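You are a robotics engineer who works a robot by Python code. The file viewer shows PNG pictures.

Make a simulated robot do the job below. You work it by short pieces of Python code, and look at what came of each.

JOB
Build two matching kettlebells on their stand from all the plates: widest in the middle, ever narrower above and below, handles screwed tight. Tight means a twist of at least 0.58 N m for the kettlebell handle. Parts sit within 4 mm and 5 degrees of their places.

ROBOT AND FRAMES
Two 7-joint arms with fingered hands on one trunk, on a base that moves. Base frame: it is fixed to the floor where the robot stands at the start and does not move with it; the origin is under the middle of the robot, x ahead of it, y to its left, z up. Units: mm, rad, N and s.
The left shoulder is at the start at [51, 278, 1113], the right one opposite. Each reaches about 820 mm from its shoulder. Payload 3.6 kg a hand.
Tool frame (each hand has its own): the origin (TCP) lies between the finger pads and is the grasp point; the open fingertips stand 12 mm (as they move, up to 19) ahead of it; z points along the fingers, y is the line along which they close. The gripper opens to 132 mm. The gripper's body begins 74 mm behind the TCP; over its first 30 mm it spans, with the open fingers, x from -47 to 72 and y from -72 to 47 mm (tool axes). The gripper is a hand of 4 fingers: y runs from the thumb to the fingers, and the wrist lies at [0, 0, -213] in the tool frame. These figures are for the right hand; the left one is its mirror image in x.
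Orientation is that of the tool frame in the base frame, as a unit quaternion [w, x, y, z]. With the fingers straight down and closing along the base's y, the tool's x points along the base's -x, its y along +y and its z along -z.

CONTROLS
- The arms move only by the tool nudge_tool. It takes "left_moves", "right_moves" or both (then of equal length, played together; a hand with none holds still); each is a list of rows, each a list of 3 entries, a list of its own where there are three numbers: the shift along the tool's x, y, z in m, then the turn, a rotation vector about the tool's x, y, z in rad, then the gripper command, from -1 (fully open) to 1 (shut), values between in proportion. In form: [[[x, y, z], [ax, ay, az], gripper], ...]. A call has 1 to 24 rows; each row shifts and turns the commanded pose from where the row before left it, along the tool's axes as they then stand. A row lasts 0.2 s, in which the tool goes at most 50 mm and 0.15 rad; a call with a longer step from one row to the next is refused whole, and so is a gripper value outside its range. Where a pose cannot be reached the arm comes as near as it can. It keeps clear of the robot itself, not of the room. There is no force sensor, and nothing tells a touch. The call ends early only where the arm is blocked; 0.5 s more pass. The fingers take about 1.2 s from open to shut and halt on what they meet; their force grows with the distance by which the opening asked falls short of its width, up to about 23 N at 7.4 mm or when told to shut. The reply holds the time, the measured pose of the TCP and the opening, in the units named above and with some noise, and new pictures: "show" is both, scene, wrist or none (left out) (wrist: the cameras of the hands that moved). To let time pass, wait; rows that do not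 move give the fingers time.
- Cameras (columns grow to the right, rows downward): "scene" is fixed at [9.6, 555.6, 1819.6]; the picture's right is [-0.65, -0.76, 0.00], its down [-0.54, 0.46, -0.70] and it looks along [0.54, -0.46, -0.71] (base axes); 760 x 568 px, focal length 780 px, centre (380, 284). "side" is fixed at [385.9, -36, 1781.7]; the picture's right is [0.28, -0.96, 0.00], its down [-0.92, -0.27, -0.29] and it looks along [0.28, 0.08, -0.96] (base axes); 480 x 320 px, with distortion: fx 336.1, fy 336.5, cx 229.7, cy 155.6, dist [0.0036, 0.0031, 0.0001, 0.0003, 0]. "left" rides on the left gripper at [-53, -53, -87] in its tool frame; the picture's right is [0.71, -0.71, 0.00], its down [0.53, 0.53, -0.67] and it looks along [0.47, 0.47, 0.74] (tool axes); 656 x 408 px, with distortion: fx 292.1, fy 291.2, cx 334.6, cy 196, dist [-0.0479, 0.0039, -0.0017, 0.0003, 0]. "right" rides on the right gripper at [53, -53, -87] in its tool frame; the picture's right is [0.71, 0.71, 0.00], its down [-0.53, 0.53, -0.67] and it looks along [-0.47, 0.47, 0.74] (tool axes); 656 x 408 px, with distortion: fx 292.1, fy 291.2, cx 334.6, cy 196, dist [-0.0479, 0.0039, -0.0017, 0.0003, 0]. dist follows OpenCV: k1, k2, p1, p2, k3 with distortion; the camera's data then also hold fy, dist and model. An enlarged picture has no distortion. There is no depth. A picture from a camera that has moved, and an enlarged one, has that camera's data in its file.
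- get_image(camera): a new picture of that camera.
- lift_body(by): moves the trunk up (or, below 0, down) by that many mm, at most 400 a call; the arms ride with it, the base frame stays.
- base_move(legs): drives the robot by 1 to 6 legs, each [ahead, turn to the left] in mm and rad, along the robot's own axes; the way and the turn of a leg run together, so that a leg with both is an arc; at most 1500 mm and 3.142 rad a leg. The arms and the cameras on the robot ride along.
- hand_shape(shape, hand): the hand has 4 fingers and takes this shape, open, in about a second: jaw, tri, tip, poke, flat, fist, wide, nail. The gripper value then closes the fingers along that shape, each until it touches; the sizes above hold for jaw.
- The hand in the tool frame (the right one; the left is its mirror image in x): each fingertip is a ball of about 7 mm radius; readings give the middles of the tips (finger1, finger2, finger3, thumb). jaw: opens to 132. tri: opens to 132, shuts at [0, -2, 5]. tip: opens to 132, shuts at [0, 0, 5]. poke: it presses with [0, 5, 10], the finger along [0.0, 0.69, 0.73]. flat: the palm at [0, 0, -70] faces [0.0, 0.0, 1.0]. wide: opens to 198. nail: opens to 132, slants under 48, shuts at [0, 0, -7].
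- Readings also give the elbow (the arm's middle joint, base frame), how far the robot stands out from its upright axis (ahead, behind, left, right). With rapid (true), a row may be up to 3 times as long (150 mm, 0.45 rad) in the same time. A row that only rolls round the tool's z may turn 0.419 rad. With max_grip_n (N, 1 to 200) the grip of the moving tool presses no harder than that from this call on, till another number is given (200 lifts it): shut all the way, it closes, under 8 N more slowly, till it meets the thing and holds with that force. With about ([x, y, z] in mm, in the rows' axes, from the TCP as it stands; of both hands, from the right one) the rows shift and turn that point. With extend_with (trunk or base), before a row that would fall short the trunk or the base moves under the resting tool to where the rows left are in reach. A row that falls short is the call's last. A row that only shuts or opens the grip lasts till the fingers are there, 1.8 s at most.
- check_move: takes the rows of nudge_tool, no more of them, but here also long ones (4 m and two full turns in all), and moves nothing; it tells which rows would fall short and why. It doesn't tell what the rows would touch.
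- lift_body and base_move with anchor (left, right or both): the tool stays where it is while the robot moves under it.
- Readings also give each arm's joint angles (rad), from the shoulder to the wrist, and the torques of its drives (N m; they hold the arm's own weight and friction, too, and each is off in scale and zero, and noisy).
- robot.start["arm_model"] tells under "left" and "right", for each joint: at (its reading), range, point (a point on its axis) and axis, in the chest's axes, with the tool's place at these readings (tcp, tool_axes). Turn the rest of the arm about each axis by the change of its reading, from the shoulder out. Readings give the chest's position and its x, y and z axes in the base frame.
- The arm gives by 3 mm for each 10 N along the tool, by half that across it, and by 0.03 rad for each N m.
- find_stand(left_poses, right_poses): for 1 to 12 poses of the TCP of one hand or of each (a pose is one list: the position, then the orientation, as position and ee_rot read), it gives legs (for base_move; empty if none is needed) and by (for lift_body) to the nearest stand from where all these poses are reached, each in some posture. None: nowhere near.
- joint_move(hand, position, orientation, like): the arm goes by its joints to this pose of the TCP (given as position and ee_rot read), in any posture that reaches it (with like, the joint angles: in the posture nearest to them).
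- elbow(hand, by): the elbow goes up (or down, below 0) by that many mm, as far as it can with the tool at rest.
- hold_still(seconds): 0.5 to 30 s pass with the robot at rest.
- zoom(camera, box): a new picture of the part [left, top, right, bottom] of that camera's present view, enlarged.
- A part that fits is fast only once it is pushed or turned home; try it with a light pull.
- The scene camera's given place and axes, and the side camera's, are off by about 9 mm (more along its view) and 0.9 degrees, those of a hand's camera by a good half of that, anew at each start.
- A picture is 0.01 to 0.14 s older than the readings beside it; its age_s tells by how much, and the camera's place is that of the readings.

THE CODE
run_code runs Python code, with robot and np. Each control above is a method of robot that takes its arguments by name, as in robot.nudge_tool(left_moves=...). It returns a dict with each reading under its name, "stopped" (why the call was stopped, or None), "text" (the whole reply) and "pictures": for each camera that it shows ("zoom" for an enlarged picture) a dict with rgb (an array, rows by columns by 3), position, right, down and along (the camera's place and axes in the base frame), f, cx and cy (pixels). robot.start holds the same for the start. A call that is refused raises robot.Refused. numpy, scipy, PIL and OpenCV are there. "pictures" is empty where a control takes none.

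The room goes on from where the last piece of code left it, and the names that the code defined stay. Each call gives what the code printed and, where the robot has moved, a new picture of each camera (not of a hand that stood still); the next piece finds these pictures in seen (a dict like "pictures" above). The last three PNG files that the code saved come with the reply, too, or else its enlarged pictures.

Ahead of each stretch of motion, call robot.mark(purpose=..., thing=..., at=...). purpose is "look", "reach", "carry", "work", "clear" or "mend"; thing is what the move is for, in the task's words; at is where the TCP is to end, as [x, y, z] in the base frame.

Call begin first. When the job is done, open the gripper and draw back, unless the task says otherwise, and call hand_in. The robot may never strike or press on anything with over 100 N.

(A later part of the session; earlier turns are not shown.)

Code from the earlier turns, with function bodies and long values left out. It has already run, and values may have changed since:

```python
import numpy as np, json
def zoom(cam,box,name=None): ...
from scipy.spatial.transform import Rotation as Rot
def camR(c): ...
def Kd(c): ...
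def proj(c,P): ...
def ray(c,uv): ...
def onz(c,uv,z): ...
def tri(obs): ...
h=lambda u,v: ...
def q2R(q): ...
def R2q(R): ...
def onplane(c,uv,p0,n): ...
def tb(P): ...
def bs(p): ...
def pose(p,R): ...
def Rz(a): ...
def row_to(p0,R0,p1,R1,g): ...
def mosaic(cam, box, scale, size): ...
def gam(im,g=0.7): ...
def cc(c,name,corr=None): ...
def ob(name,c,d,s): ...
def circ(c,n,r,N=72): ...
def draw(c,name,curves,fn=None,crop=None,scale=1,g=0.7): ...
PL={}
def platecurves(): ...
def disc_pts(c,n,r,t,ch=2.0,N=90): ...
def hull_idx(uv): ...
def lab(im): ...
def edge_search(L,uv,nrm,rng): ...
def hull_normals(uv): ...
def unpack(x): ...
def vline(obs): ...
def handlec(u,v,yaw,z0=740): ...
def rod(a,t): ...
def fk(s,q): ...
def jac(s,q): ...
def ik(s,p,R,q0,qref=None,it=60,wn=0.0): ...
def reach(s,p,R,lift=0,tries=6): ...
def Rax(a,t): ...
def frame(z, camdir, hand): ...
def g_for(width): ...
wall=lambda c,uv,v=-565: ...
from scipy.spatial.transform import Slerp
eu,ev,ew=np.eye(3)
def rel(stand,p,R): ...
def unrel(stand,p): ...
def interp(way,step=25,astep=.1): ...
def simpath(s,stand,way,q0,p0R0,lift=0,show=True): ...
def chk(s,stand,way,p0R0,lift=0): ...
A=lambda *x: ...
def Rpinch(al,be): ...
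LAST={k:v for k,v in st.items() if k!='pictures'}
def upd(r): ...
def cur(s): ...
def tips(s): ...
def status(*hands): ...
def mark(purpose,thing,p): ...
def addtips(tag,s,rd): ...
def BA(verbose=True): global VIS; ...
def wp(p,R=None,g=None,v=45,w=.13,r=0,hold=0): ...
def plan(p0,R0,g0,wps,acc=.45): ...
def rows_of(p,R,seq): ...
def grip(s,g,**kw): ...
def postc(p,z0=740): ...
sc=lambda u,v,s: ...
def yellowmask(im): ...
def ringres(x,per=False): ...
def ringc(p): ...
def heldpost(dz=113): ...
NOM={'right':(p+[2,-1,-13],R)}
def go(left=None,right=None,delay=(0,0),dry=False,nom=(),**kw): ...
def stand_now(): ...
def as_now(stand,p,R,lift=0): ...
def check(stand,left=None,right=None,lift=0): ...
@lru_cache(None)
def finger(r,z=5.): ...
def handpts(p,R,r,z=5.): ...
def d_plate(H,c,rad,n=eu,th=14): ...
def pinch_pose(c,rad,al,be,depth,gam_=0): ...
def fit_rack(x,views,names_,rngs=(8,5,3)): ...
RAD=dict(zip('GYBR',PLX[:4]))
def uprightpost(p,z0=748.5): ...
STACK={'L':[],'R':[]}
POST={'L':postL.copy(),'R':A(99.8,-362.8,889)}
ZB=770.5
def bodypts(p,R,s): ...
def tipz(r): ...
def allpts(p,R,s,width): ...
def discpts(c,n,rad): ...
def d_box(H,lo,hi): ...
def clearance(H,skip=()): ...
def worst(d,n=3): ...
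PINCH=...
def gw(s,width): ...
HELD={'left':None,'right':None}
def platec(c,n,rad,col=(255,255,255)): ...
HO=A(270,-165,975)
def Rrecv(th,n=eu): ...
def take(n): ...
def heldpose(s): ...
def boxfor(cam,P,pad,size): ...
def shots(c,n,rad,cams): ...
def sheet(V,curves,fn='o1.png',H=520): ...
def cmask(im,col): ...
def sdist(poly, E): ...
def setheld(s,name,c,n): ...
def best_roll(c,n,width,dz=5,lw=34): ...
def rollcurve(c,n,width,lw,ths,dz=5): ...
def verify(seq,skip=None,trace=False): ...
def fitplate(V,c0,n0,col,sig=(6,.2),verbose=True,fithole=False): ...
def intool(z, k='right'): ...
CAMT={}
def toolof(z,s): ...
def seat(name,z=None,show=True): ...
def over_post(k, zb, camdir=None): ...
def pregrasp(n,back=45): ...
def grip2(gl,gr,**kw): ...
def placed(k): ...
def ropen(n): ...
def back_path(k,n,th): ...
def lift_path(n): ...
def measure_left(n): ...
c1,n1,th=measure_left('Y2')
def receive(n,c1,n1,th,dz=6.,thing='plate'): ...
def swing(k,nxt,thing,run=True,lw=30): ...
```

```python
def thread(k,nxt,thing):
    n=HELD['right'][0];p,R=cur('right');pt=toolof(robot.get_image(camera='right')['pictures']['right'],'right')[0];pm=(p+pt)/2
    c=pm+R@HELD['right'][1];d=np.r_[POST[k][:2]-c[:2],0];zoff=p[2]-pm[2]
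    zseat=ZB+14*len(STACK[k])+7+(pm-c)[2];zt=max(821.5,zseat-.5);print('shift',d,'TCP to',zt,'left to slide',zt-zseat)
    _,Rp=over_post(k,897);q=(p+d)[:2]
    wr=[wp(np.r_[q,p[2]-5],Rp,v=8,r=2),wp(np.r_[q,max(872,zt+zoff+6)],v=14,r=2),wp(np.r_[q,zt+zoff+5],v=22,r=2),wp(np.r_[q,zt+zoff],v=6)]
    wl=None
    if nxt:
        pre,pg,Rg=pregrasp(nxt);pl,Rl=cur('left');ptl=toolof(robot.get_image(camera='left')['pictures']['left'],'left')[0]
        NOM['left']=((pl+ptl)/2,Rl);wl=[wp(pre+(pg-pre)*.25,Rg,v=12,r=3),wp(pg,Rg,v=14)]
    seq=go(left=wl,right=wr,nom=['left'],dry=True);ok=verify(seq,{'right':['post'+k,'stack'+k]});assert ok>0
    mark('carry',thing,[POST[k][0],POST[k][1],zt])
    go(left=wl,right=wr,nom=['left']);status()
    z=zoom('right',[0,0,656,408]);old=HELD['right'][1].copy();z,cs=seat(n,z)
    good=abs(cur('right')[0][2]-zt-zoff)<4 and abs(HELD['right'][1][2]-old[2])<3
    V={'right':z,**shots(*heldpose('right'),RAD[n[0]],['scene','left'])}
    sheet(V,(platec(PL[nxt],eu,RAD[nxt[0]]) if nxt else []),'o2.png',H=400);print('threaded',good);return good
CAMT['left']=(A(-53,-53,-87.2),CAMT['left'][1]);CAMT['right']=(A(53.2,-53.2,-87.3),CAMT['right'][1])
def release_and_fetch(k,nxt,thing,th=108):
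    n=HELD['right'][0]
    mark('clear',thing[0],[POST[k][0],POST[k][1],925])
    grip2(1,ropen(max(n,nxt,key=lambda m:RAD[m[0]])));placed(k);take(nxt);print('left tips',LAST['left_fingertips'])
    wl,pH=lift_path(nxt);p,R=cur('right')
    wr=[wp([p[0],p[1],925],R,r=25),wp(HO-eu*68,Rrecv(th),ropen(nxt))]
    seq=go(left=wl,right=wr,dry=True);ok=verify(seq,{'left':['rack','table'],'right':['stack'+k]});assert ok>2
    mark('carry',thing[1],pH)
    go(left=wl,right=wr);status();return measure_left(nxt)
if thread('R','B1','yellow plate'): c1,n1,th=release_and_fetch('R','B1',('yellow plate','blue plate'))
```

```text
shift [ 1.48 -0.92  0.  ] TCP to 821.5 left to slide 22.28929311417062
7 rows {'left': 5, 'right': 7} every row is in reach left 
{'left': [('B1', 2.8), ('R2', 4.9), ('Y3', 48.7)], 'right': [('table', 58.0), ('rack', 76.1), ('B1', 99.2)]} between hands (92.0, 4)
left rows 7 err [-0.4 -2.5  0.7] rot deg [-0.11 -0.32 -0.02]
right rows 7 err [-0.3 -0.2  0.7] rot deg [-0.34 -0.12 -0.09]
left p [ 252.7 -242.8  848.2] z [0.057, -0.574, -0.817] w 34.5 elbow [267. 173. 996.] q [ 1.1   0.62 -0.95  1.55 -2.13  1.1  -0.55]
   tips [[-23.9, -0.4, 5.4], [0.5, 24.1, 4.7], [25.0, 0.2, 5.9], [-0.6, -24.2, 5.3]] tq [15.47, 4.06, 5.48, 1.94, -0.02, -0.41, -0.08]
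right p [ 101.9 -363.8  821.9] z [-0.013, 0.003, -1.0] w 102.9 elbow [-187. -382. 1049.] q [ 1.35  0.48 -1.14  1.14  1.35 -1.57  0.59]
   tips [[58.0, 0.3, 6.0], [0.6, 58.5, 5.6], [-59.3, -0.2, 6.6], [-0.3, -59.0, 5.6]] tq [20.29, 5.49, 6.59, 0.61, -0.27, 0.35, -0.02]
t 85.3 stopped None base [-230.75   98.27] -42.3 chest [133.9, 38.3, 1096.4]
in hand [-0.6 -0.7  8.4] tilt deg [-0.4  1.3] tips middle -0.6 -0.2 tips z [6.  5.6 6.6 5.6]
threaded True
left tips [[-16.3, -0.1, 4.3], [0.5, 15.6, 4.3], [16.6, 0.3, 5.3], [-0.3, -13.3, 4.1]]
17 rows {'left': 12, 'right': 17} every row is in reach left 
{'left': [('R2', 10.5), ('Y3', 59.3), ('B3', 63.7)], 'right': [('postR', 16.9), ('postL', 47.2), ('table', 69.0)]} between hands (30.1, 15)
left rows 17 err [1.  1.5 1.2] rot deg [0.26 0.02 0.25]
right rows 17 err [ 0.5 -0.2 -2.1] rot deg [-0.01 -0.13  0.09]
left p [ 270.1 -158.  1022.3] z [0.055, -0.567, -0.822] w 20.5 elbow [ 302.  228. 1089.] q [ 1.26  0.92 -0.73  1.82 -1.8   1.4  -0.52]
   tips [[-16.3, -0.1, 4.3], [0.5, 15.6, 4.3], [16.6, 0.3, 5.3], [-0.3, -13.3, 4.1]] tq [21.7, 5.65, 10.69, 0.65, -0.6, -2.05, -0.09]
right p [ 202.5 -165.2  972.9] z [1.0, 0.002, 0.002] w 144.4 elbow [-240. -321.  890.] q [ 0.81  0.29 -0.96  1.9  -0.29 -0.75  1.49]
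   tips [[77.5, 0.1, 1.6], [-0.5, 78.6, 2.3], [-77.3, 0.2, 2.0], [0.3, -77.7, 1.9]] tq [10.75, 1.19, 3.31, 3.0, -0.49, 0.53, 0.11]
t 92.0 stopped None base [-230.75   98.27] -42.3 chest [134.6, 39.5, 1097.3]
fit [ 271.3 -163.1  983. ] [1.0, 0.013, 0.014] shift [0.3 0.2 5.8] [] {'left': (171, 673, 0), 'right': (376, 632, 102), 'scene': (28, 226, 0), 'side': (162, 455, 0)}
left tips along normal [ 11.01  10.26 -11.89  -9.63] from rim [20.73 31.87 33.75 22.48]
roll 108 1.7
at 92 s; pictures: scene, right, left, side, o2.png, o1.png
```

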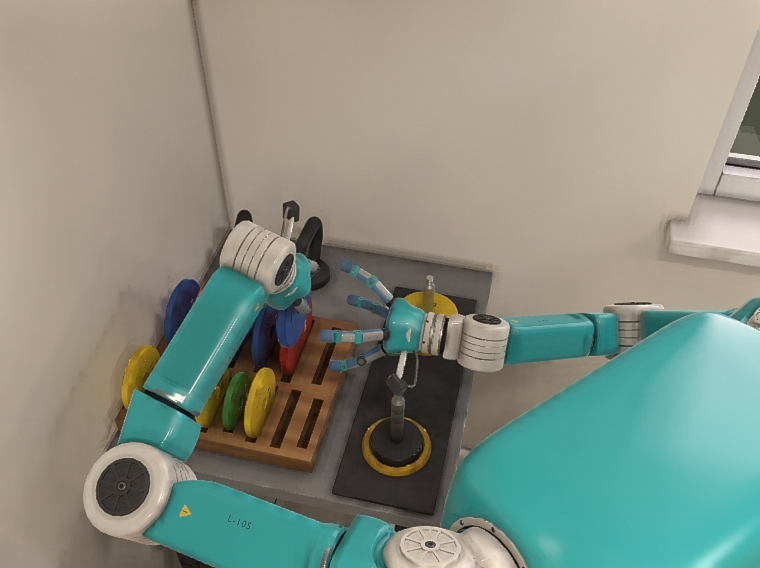

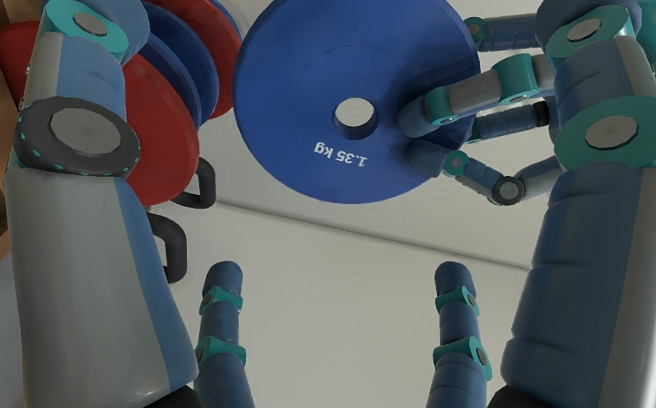

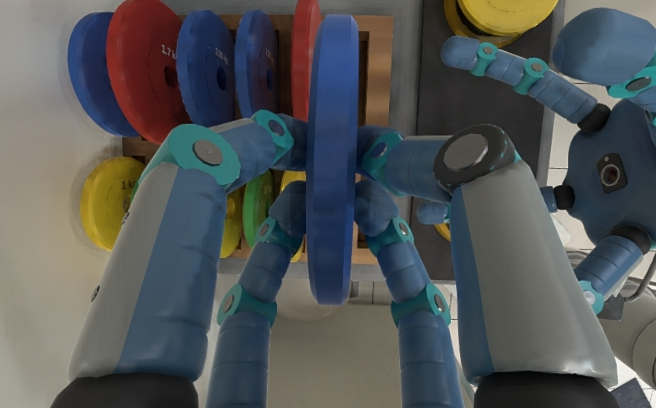

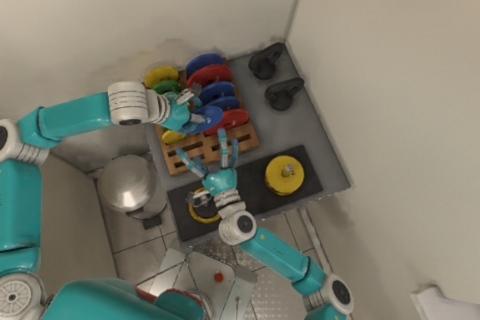

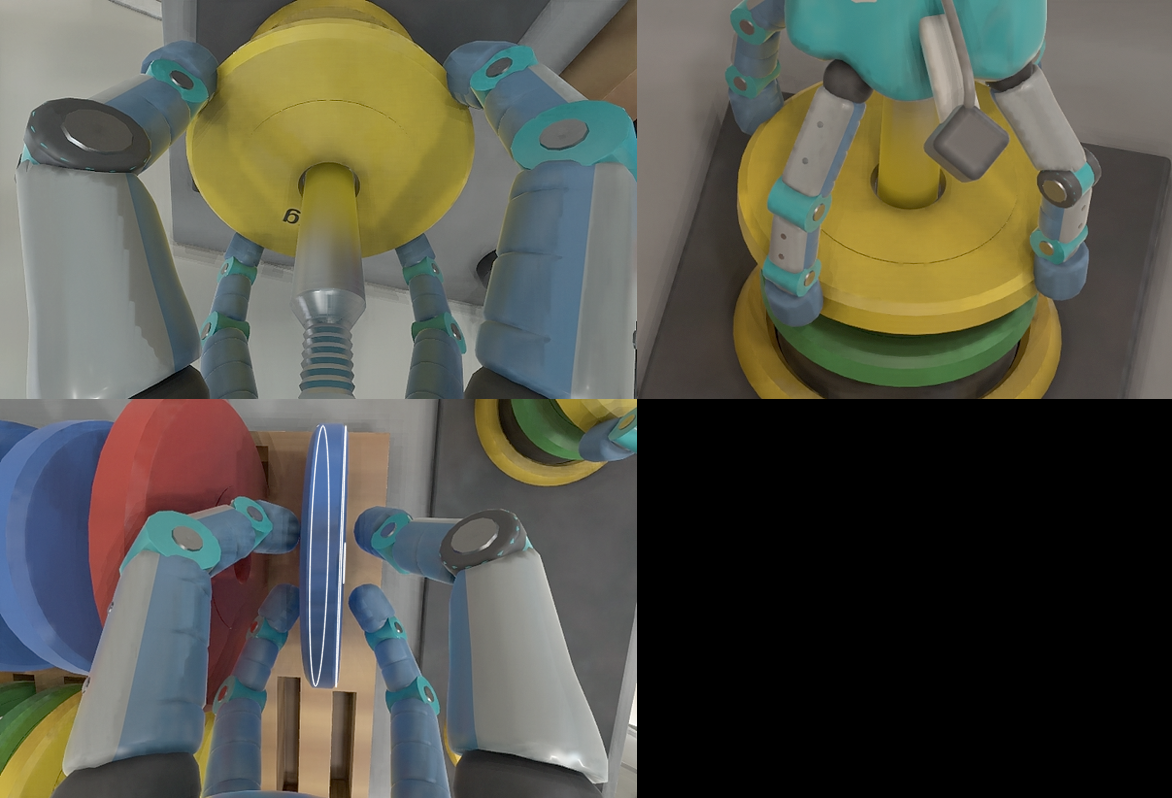

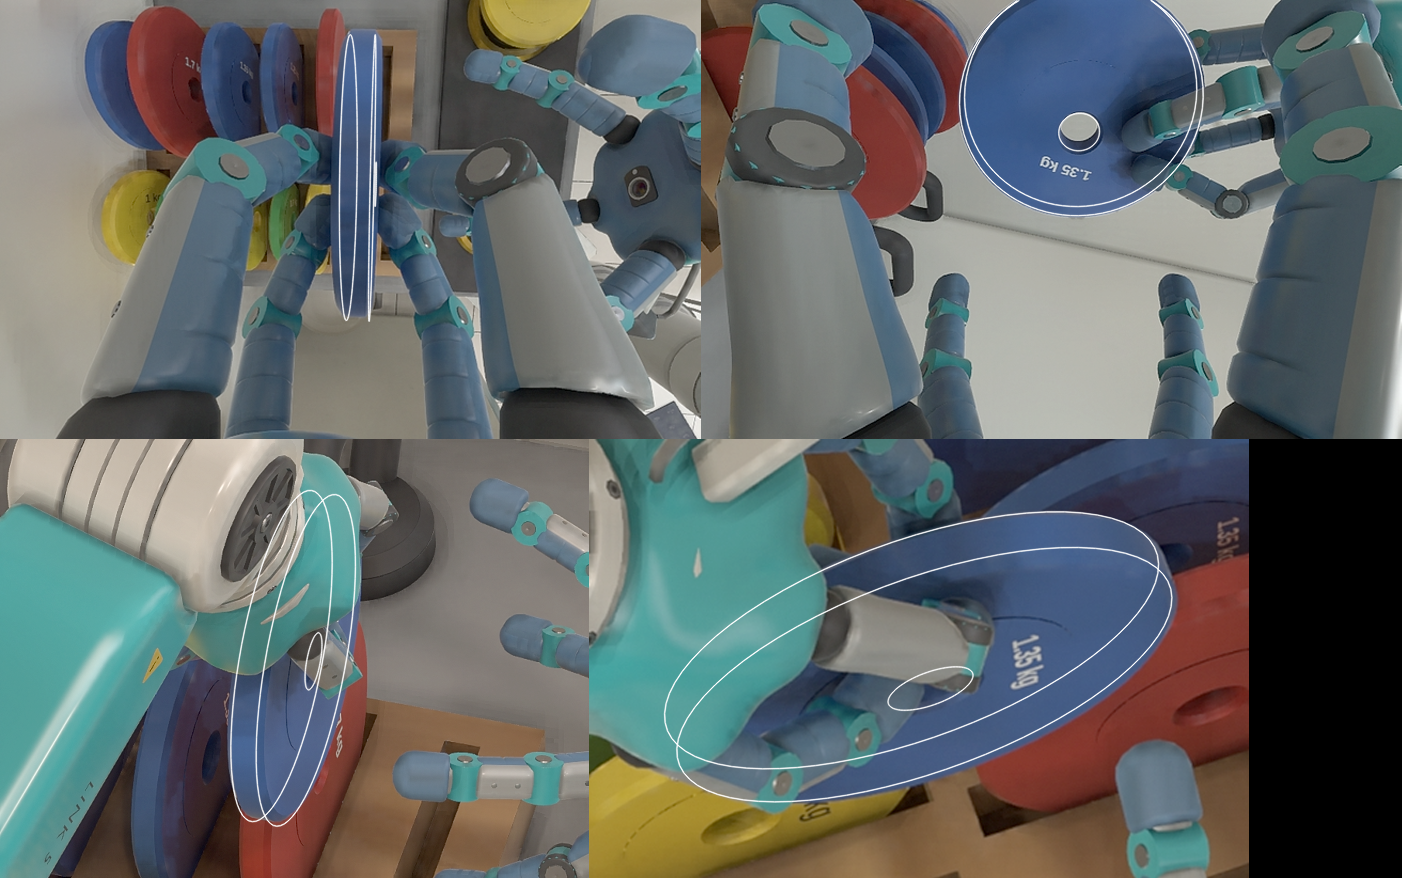

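```python
receive('B1',c1,n1,th,dz=3.5,thing='blue plate')
```

```text
6 rows {'right': 6} every row is in reach right 
{'right': [('postL', 46.3), ('R2', 60.3), ('Y3', 68.1)]} between hands (5.8, 4)
right rows 6 err [ 0.7 -2.3  0.5] rot deg [ 0.18  0.34 -0.12]
before closing: plate in hand [ 0.5 -0.8  1.9] [-0.  -0.3]
left p [ 267.7 -158.7 1022.2] z [0.053, -0.568, -0.821] w 20.4 elbow [ 300.  227. 1088.] q [ 1.26  0.92 -0.73  1.82 -1.79  1.4  -0.51]
   tips [[-16.3, -0.1, 4.3], [0.5, 15.6, 4.3], [16.6, 0.3, 5.3], [-0.3, -13.3, 4.1]] tq [21.69, 5.97, 10.66, 0.41, -0.69, -2.06, -0.1]
right p [ 268.6 -165.5  983.4] z [1.0, 0.011, 0.008] w 123.9 elbow [-192. -304.  917.] q [ 0.95  0.17 -0.93  1.62 -0.27 -0.63  1.52]
   tips [[69.8, -0.2, 4.7], [-0.3, 66.3, 4.9], [-66.6, -0.3, 4.8], [0.4, -70.3, 5.7]] tq [11.79, 1.18, 3.3, 3.28, -0.34, 0.43, 0.06]
t 95.0 stopped None base [-230.75   98.27] -42.3 chest [133.9, 38.4, 1097.1]
in hand [ 0.3 -0.9  2. ] tilt deg [-0.3 -0.1] tips middle 1.6 -2.0 tips z [4.7 4.9 4.8 5.7]
at 95 s; pictures: scene, right, side, o1.png
```

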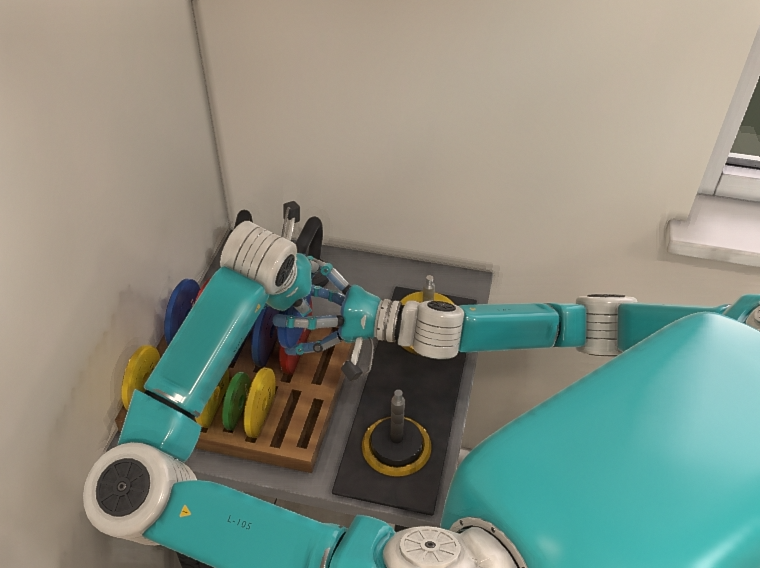

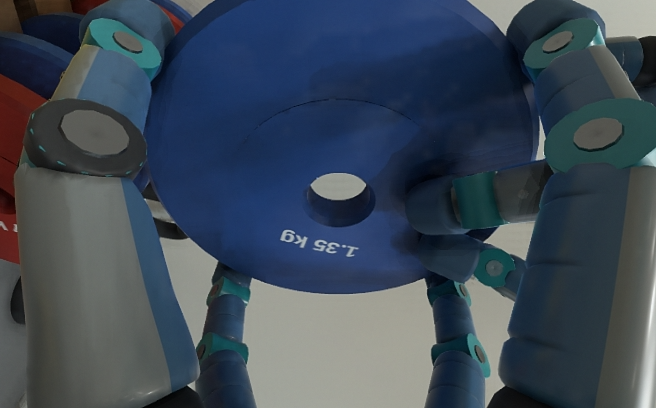

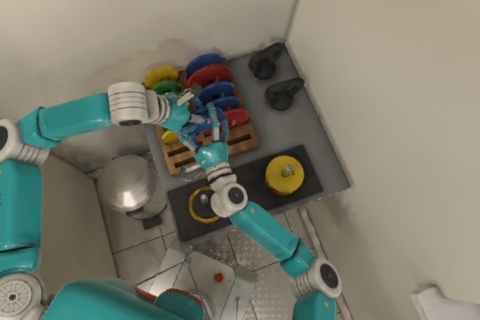

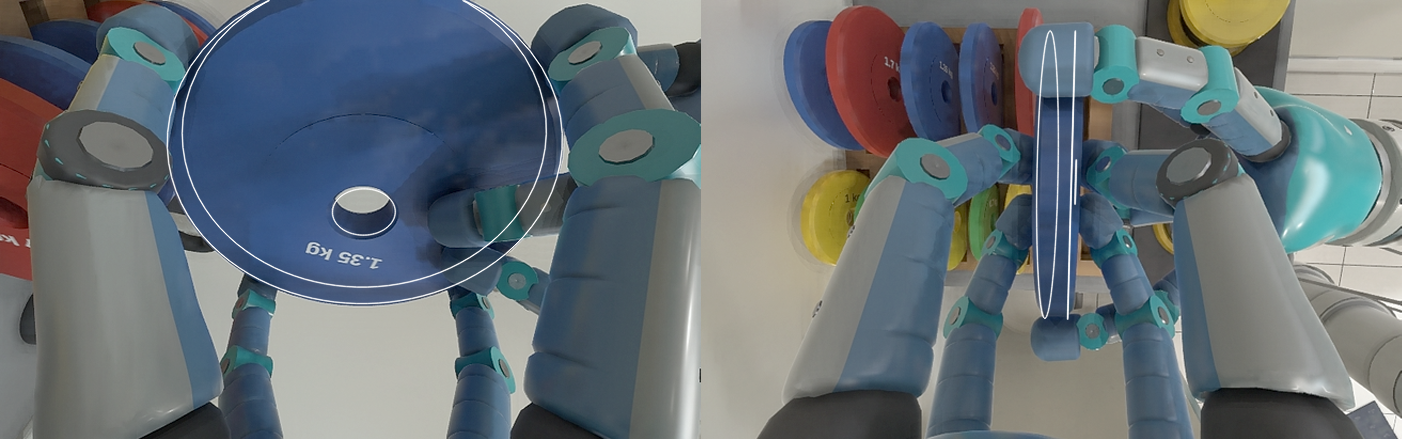

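```python
swing('R','R2','blue plate')
```

```text
22 rows {'left': 22, 'right': 22} every row is in reach left 
{'left': [('R2', 8.1), ('B3', 30.9), ('Y3', 58.6)], 'right': [('postR', 23.1), ('R2', 58.1), ('postL', 63.6)]} between hands [-0.5, -0.5, -0.8, -0.9, 0.8, 16.0, 34.2, 42.8, 47.3, 56.6, 68.8, 82.8, 96.3, 108.2, 114.2, 115.7, 120.5, 127.7, 138.1, 148.3, 151.3, 149.4]
at the next pinch [('R2', 3.3), ('B3', 8.5), ('Y3', 49.1)]
left rows 22 err [ 1.5 -1.9 -0.9] rot deg [-0.06 -0.19  0.42]
right rows 22 err [-1.5  0.  -4.5] rot deg [-0.24 -0.2  -0.02]
left p [ 306.9 -216.9  897.1] z [0.007, -0.574, -0.819] w 35.7 elbow [ 284.  194. 1022.] q [ 1.14  0.74 -0.84  1.49 -1.9   1.16 -0.75]
   tips [[-24.4, -0.3, 4.8], [-0.3, 24.7, 5.5], [24.3, -0.2, 5.2], [-1.1, -24.7, 4.9]] tq [15.57, 4.87, 5.37, 1.65, -0.02, -0.46, -0.03]
right p [  99.5 -363.3  901.5] z [0.006, -0.0, -1.0] w 121.5 elbow [-191. -388. 1101.] q [ 1.5   0.57 -1.18  1.22  1.51 -1.62  0.64]
   tips [[68.0, -0.4, 6.5], [0.5, 64.2, 5.8], [-66.7, -1.1, 5.8], [0.0, -68.2, 5.8]] tq [21.38, 7.15, 8.45, 0.46, -0.1, 0.3, 0.11]
t 100.5 stopped None base [-230.75   98.27] -42.3 chest [135.9, 37.6, 1093.6]
in hand [-0.1 -1.3  3.5] tilt deg [-0.2 -0.3] tips middle 0.6 -2.0 tips z [6.5 5.8 5.8 5.8]
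plate [  98.26 -362.82  897.98] [ 0. -0. -1.]
at 101 s; pictures: scene, right, left, side, o1.png
```

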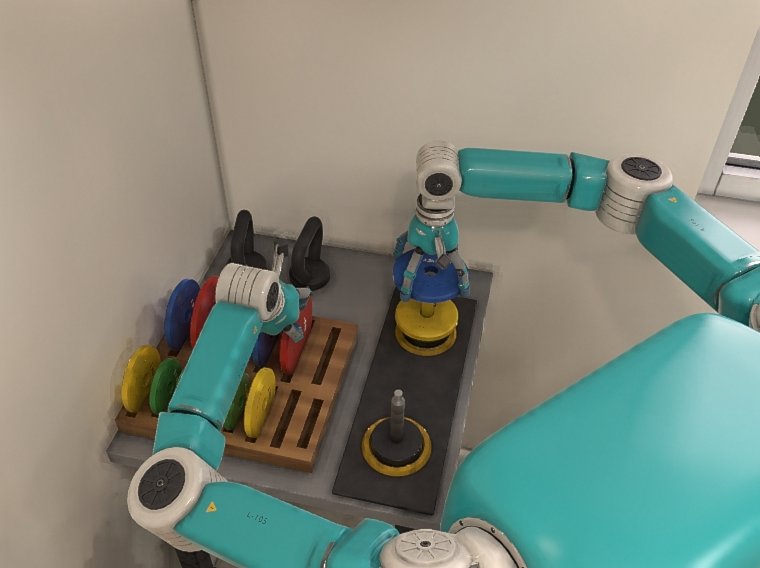

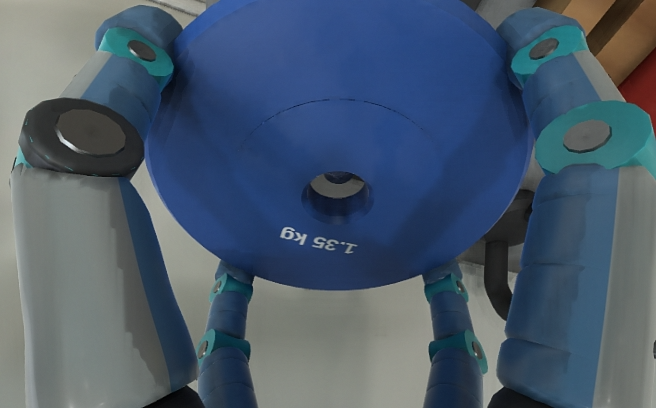

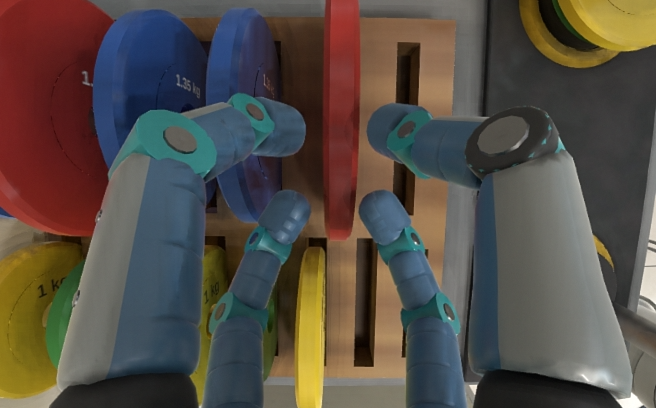

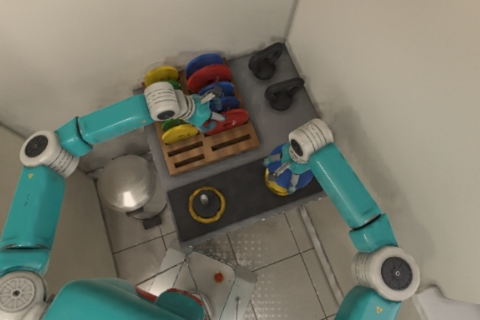

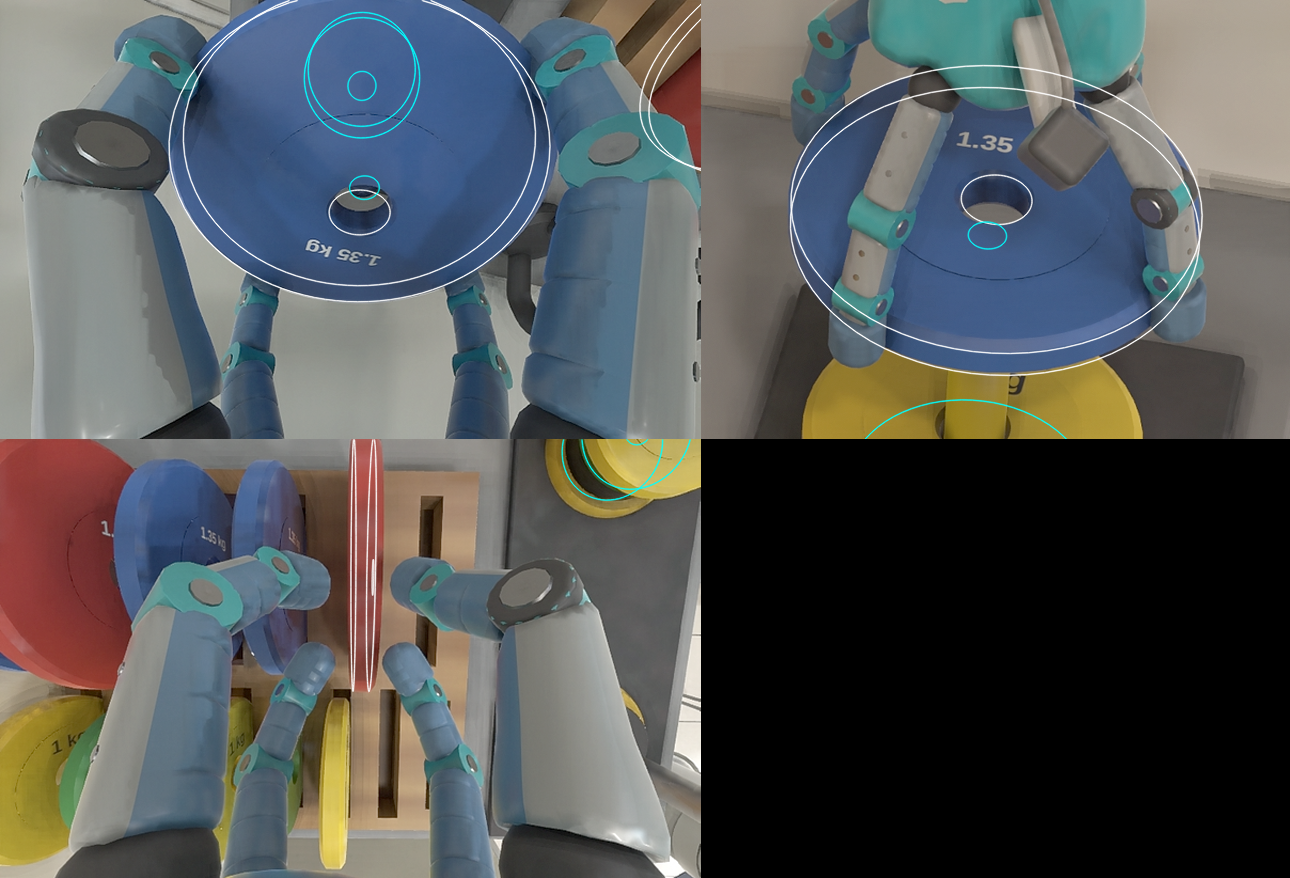

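```python
if thread('R','R2','blue plate'): c1,n1,th=release_and_fetch('R','R2',('blue plate','red plate'))
```

```text
shift [ 2.01 -0.97  0.  ] TCP to 821.5 left to slide 12.481918754751632
7 rows {'left': 4, 'right': 7} every row is in reach left 
{'left': [('R2', 3.1), ('B3', 8.5), ('Y3', 49.1)], 'right': [('table', 60.3), ('rack', 72.1), ('rightwall', 129.9)]} between hands (139.1, 3)
left rows 7 err [ 0.6 -0.2  1.2] rot deg [-0.11 -0.03 -0.13]
right rows 7 err [ 0.9 -0.5 -0.2] rot deg [-0.12 -0.01 -0.02]
left p [ 306.  -241.   862.3] z [-0.001, -0.575, -0.818] w 35.7 elbow [ 273.  166. 1011.] q [ 1.13  0.65 -0.88  1.37 -1.93  1.09 -0.8 ]
   tips [[-24.4, -0.3, 4.8], [-0.3, 24.7, 5.5], [24.3, -0.2, 5.2], [-1.1, -24.7, 4.9]] tq [16.34, 4.69, 5.29, 1.83, 0.1, -0.43, -0.07]
right p [ 102.4 -364.8  821. ] z [0.006, -0.0, -1.0] w 121.3 elbow [-187. -384. 1061.] q [ 1.39  0.51 -1.22  1.17  1.42 -1.5   0.61]
   tips [[68.0, -0.4, 6.5], [0.5, 64.2, 5.8], [-66.7, -1.1, 5.8], [0.0, -68.2, 5.8]] tq [21.87, 6.95, 7.91, 1.09, -0.11, 0.2, 0.05]
t 102.4 stopped None base [-230.75   98.27] -42.3 chest [135.9, 37.6, 1093.6]
in hand [ 0.1 -1.5  3.9] tilt deg [-0.6 -0. ] tips middle 0.6 -2.0 tips z [6.5 5.8 5.8 5.8]
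threaded True
left tips [[-15.9, 0.2, 4.7], [-0.3, 16.3, 4.8], [16.0, -0.2, 4.4], [-0.4, -14.3, 4.3]]
17 rows {'left': 12, 'right': 17} every row is in reach left 
{'left': [('B3', 14.7), ('Y3', 19.1), ('G4', 54.0)], 'right': [('postR', 18.5), ('postL', 47.2), ('table', 77.3)]} between hands (39.5, 15)
left rows 17 err [0.4 0.2 0.3] rot deg [-0.01  0.15 -0.05]
right rows 17 err [-2.1 -2.1 -1.7] rot deg [ 0.02 -0.05  0.22]
left p [ 270.9 -157.3 1028.1] z [0.001, -0.573, -0.819] w 20.3 elbow [ 299.  227. 1081.] q [ 1.23  0.9  -0.67  1.78 -1.75  1.42 -0.58]
   tips [[-14.3, 0.4, 4.5], [-0.6, 14.4, 4.1], [15.2, -0.2, 3.8], [-0.2, -11.9, 2.9]] tq [23.23, 5.56, 11.93, 1.26, -0.39, -2.64, -0.07]
right p [ 199.9 -167.1  973.3] z [1.0, 0.004, 0.001] w 156.8 elbow [-241. -334.  903.] q [ 0.86  0.34 -1.01  1.91 -0.32 -0.77  1.58]
   tips [[85.7, 0.2, -2.6], [-0.6, 85.3, -3.2], [-86.0, 0.4, -2.7], [-0.5, -86.0, -3.7]] tq [10.74, 0.66, 3.68, 2.73, -0.54, 0.62, 0.07]
t 107.9 stopped None base [-230.75   98.27] -42.3 chest [134.6, 38.6, 1096.5]
fit [ 270.8 -162.8  978.5] [0.998, -0.047, -0.037] shift [0.5 2.  2.2] [] {'left': (423, 619, 0), 'right': (373, 544, 100), 'scene': (125, 306, 0), 'side': (150, 449, 0)}
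left tips along normal [  8.8    8.66 -12.83  -9.94] from rim [19.6  29.1  30.16 19.82]
roll 106 5.5
at 108 s; pictures: scene, right, left, side, o2.png, o1.png
```

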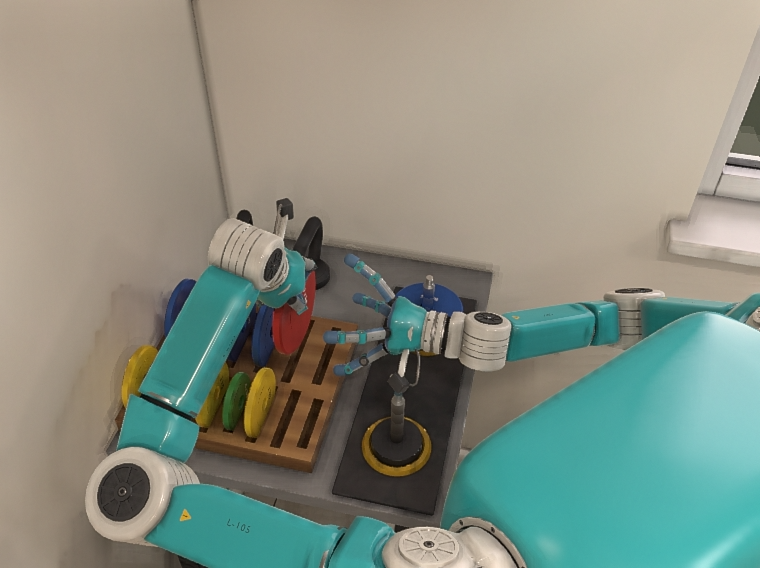

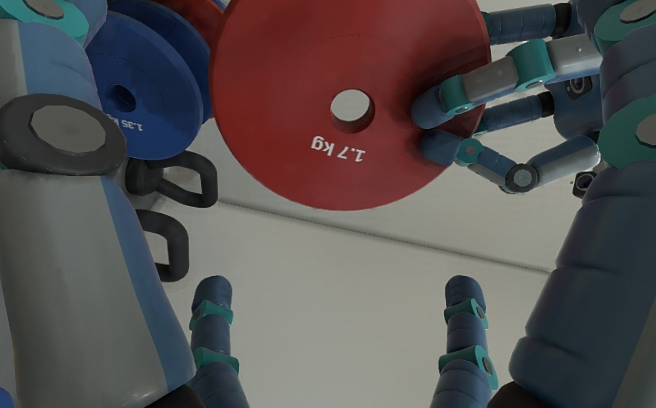

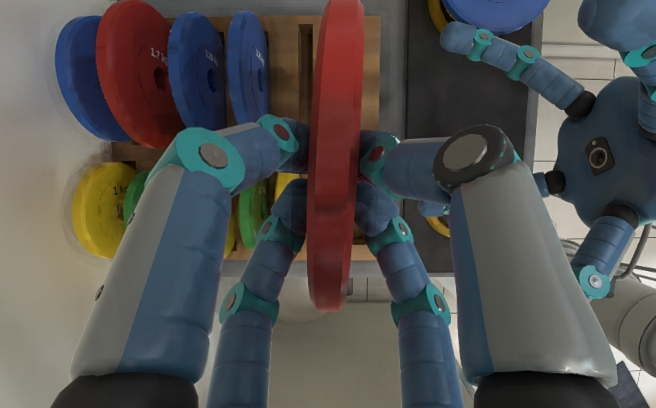

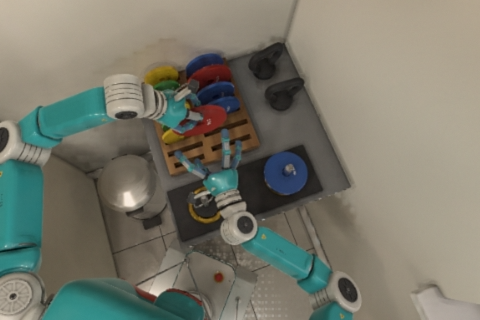

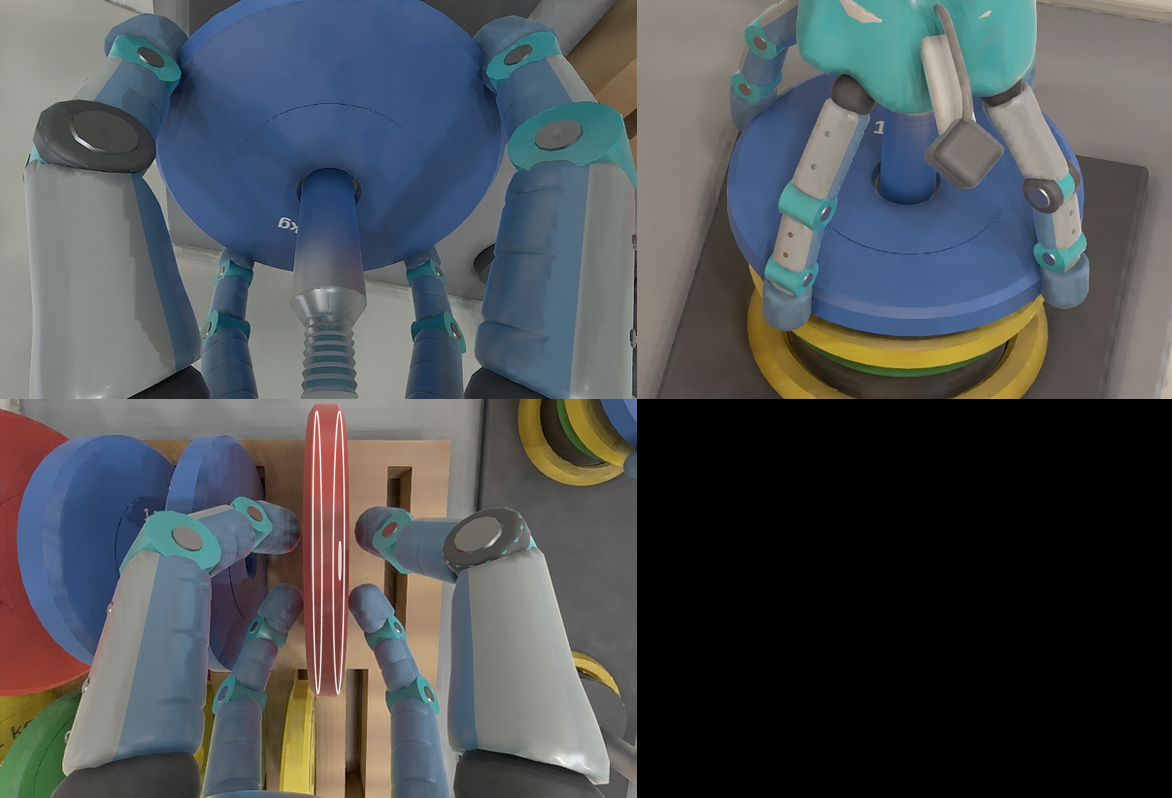

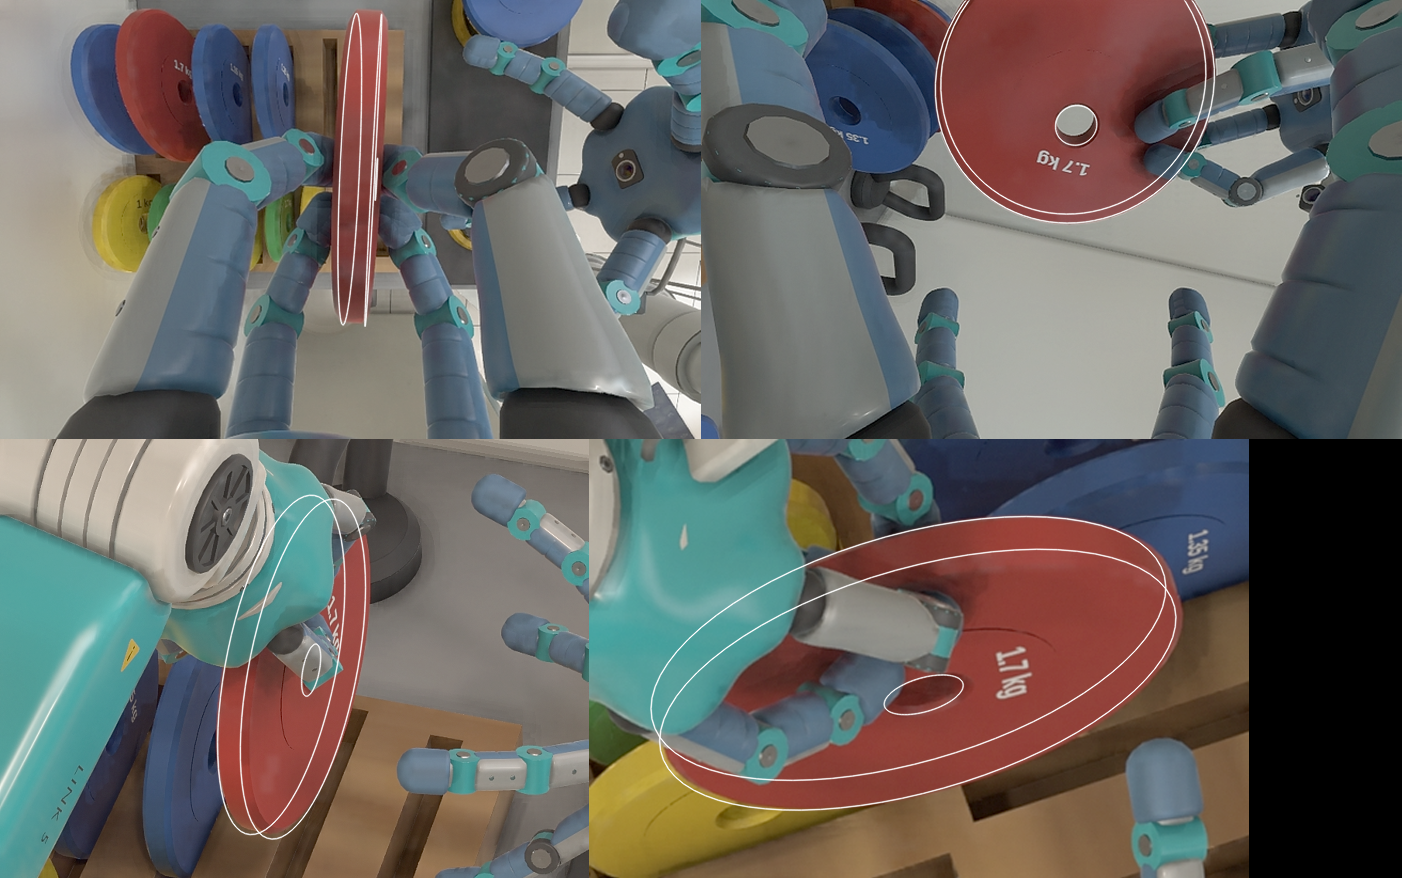

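```python
receive('R2',c1,n1,th,dz=2.,thing='red plate')
```

```text
6 rows {'right': 6} every row is in reach right 
{'right': [('postL', 46.5), ('Y3', 63.6), ('B3', 105.1)]} between hands (6.4, 4)
right rows 6 err [-0.4 -1.2  0.1] rot deg [ 0.13 -0.11  0.05]
before closing: plate in hand [-0.5  0.7  1.5] [0.2 0.3]
left p [ 271.5 -157.1 1027.8] z [-0.003, -0.571, -0.821] w 20.2 elbow [ 300.  227. 1080.] q [ 1.23  0.9  -0.67  1.78 -1.75  1.42 -0.58]
   tips [[-14.3, 0.4, 4.5], [-0.6, 14.4, 4.1], [15.2, -0.2, 3.8], [-0.2, -11.9, 2.9]] tq [24.13, 5.05, 12.49, 2.12, 0.47, -3.12, 0.01]
right p [ 267.1 -164.1  978.9] z [0.998, -0.045, -0.034] w 139.8 elbow [-186. -302.  925.] q [ 0.98  0.17 -0.98  1.63 -0.28 -0.75  1.61]
   tips [[76.0, -0.3, 3.1], [0.3, 74.6, 2.3], [-75.6, -0.3, 3.6], [0.1, -75.3, 3.2]] tq [11.2, 1.19, 3.42, 2.19, -0.31, 0.28, 0.23]
t 110.7 stopped None base [-230.75   98.27] -42.3 chest [135.9, 37.6, 1097.6]
in hand [-1.9  1.5  5.9] tilt deg [-1.4  0.3] tips middle 0.2 -0.4 tips z [3.1 2.3 3.6 3.2]
at 111 s; pictures: scene, right, side, o1.png
```

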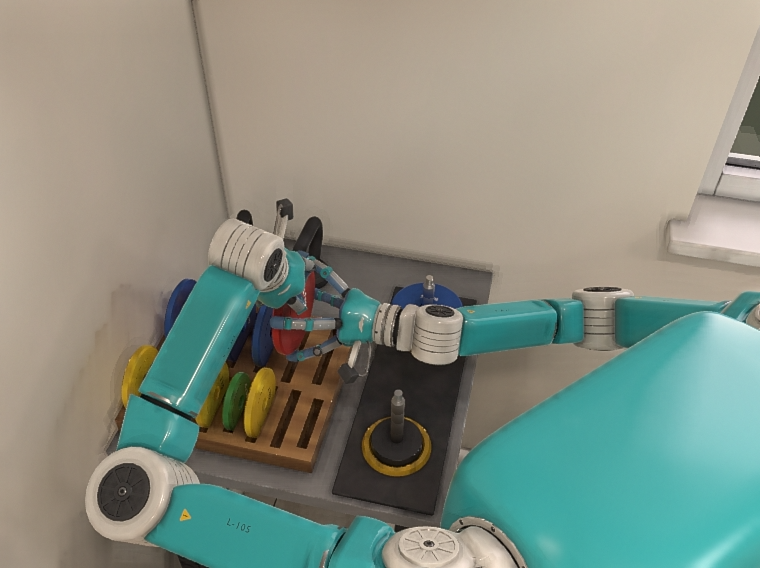

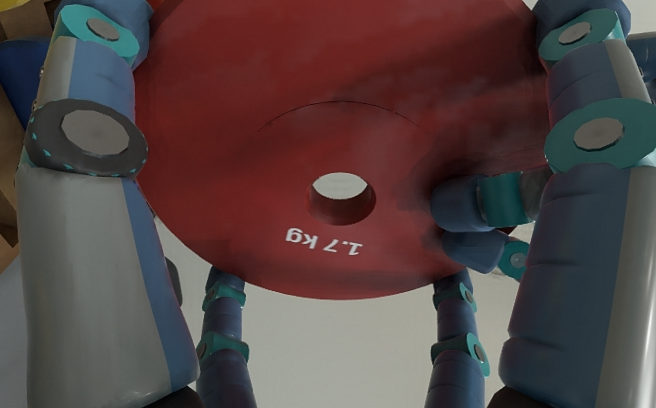

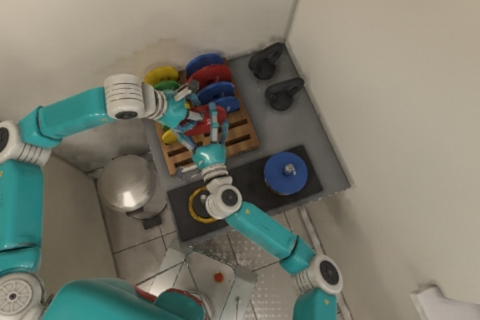

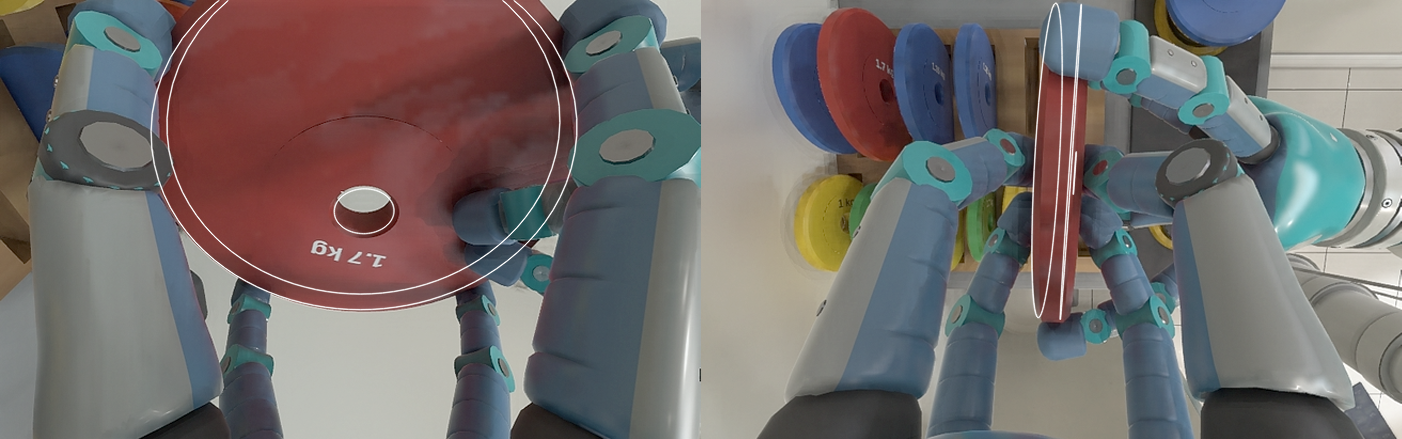

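```python
def seat(name,z=None):
    z=z or zoom('right',[0,0,656,408]);p,R=toolof(z,'right');tp=np.array(LAST['right_fingertips']);mid=A((tp[0,0]+tp[2,0])/2,(tp[1,1]+tp[3,1])/2,0)
    c0=mid*.7+[0,0,HELD['right'][1][2] if HELD['right'] else 4]
    c,n=fitplate({'right':z},p+R@c0,R[:,2],name[0],verbose=False);d=R.T@(c-p)
    if name[0] in 'RB':   # little of the rim is in view: slide along the view ray to the place the fingertips give
        o=R.T@(tb(cc(z,'right')['position'])-p);ry=d-o;s=((c0-d)[:2]@ry[:2])/(ry[:2]@ry[:2])*(1 if name[0]=='R' else .5);d=d+s*ry
    HELD['right']=(name,d,R.T@n if name[0]!='R' else (R.T@n+2*ew)/np.linalg.norm(R.T@n+2*ew))
    print('in hand',d.round(1),'tilt deg',np.degrees((R.T@n)[:2]).round(1),'tips middle',mid[:2].round(1),'tips z',tp[:,2],'tips r',np.hypot(tp[:,0],tp[:,1]).mean().round(1))
    return z,platec(p+R@d,n,RAD[name[0]])
HELD['right']=('R2',A(0,0,2),ew);seat('R2')
c,nn=heldpose('right');p,R=cur('left');ax=R[:,2]-nn*(R[:,2]@nn);ax/=np.linalg.norm(ax);HELD['left']=None
wl=[wp(p,R,gw('left',30),hold=1),wp(p-ax*38,R,v=18,r=8),wp(p-ax*38-R[:,2]*38,R,gw('left',35),v=30)]
pp,Rp=over_post('R',903);pr_,Rr_=cur('right');Rm=Slerp([0,1],Rot.from_matrix([Rr_,Rp]))(.6).as_matrix()
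wr=[wp(A(175,-280,955),Rm,v=36,w=.11)]
seq=go(left=wl,right=wr,delay=(0,6),dry=True);ok=verify(seq,trace=True);assert ok>-3
mark('carry','red plate',pp)
go(left=wl,right=wr,delay=(0,6));status()
z,cs=seat('R2');c,nn=heldpose('right');sheet({'right':z,**shots(c,nn,RAD['R'],['scene','side','left'])},platec(c,nn,RAD['R']),H=440)
```

```text
in hand [-0.1 -0.5  2.8] tilt deg [-1.3  0.2] tips middle [ 0.2 -0.4] tips z [3.1 2.3 3.6 3.2] tips r 75.4
17 rows {'left': 7, 'right': 17} every row is in reach left 
{'left': [('Y3', 159.0), ('B3', 171.7), ('postL', 183.9)], 'right': [('postR', 50.9), ('postL', 62.8), ('Y3', 68.0)]} between hands [1.4, 1.4, 1.9, 1.1, 2.7, 17.4, 35.0, 44.3, 52.4, 60.4, 69.8, 81.0, 93.5, 107.0, 119.8, 131.5, 139.2]
left rows 17 err [-0.1  1.6 -1.2] rot deg [-0.46  0.01 -0.14]
right rows 17 err [ 1.7  1.3 -3.3] rot deg [-0.1   0.43 -0.03]
left p [ 273.8 -112.1 1088.9] z [-0.005, -0.578, -0.816] w 34.0 elbow [ 305.  252. 1111.] q [ 1.29  1.02 -0.56  1.83 -1.6   1.52 -0.58]
   tips [[-24.5, 0.1, 4.8], [0.5, 24.6, 5.0], [24.5, 0.5, 4.9], [-0.3, -24.1, 5.5]] tq [13.95, 4.66, 5.07, -0.21, -0.01, -0.42, -0.08]
right p [ 176.7 -278.7  951.7] z [0.572, 0.0, -0.82] w 133.0 elbow [-204. -400. 1076.] q [ 1.4   0.58 -1.03  1.62  1.13 -1.24  1.03]
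   tips [[75.4, 0.3, 4.0], [-0.2, 73.3, 5.3], [-74.2, -0.6, 2.4], [0.6, -77.2, 2.7]] tq [22.49, 6.86, 12.37, 1.23, -1.34, 2.17, 0.08]
t 115.2 stopped None base [-230.75   98.27] -42.3 chest [134.1, 39.1, 1095.9]
in hand [-0.4 -2.2  4.2] tilt deg [-0.3  1.9] tips middle [ 0.6 -2. ] tips z [4.  5.3 2.4 2.7] tips r 75.0
at 115 s; pictures: scene, right, left, side, o1.png
```

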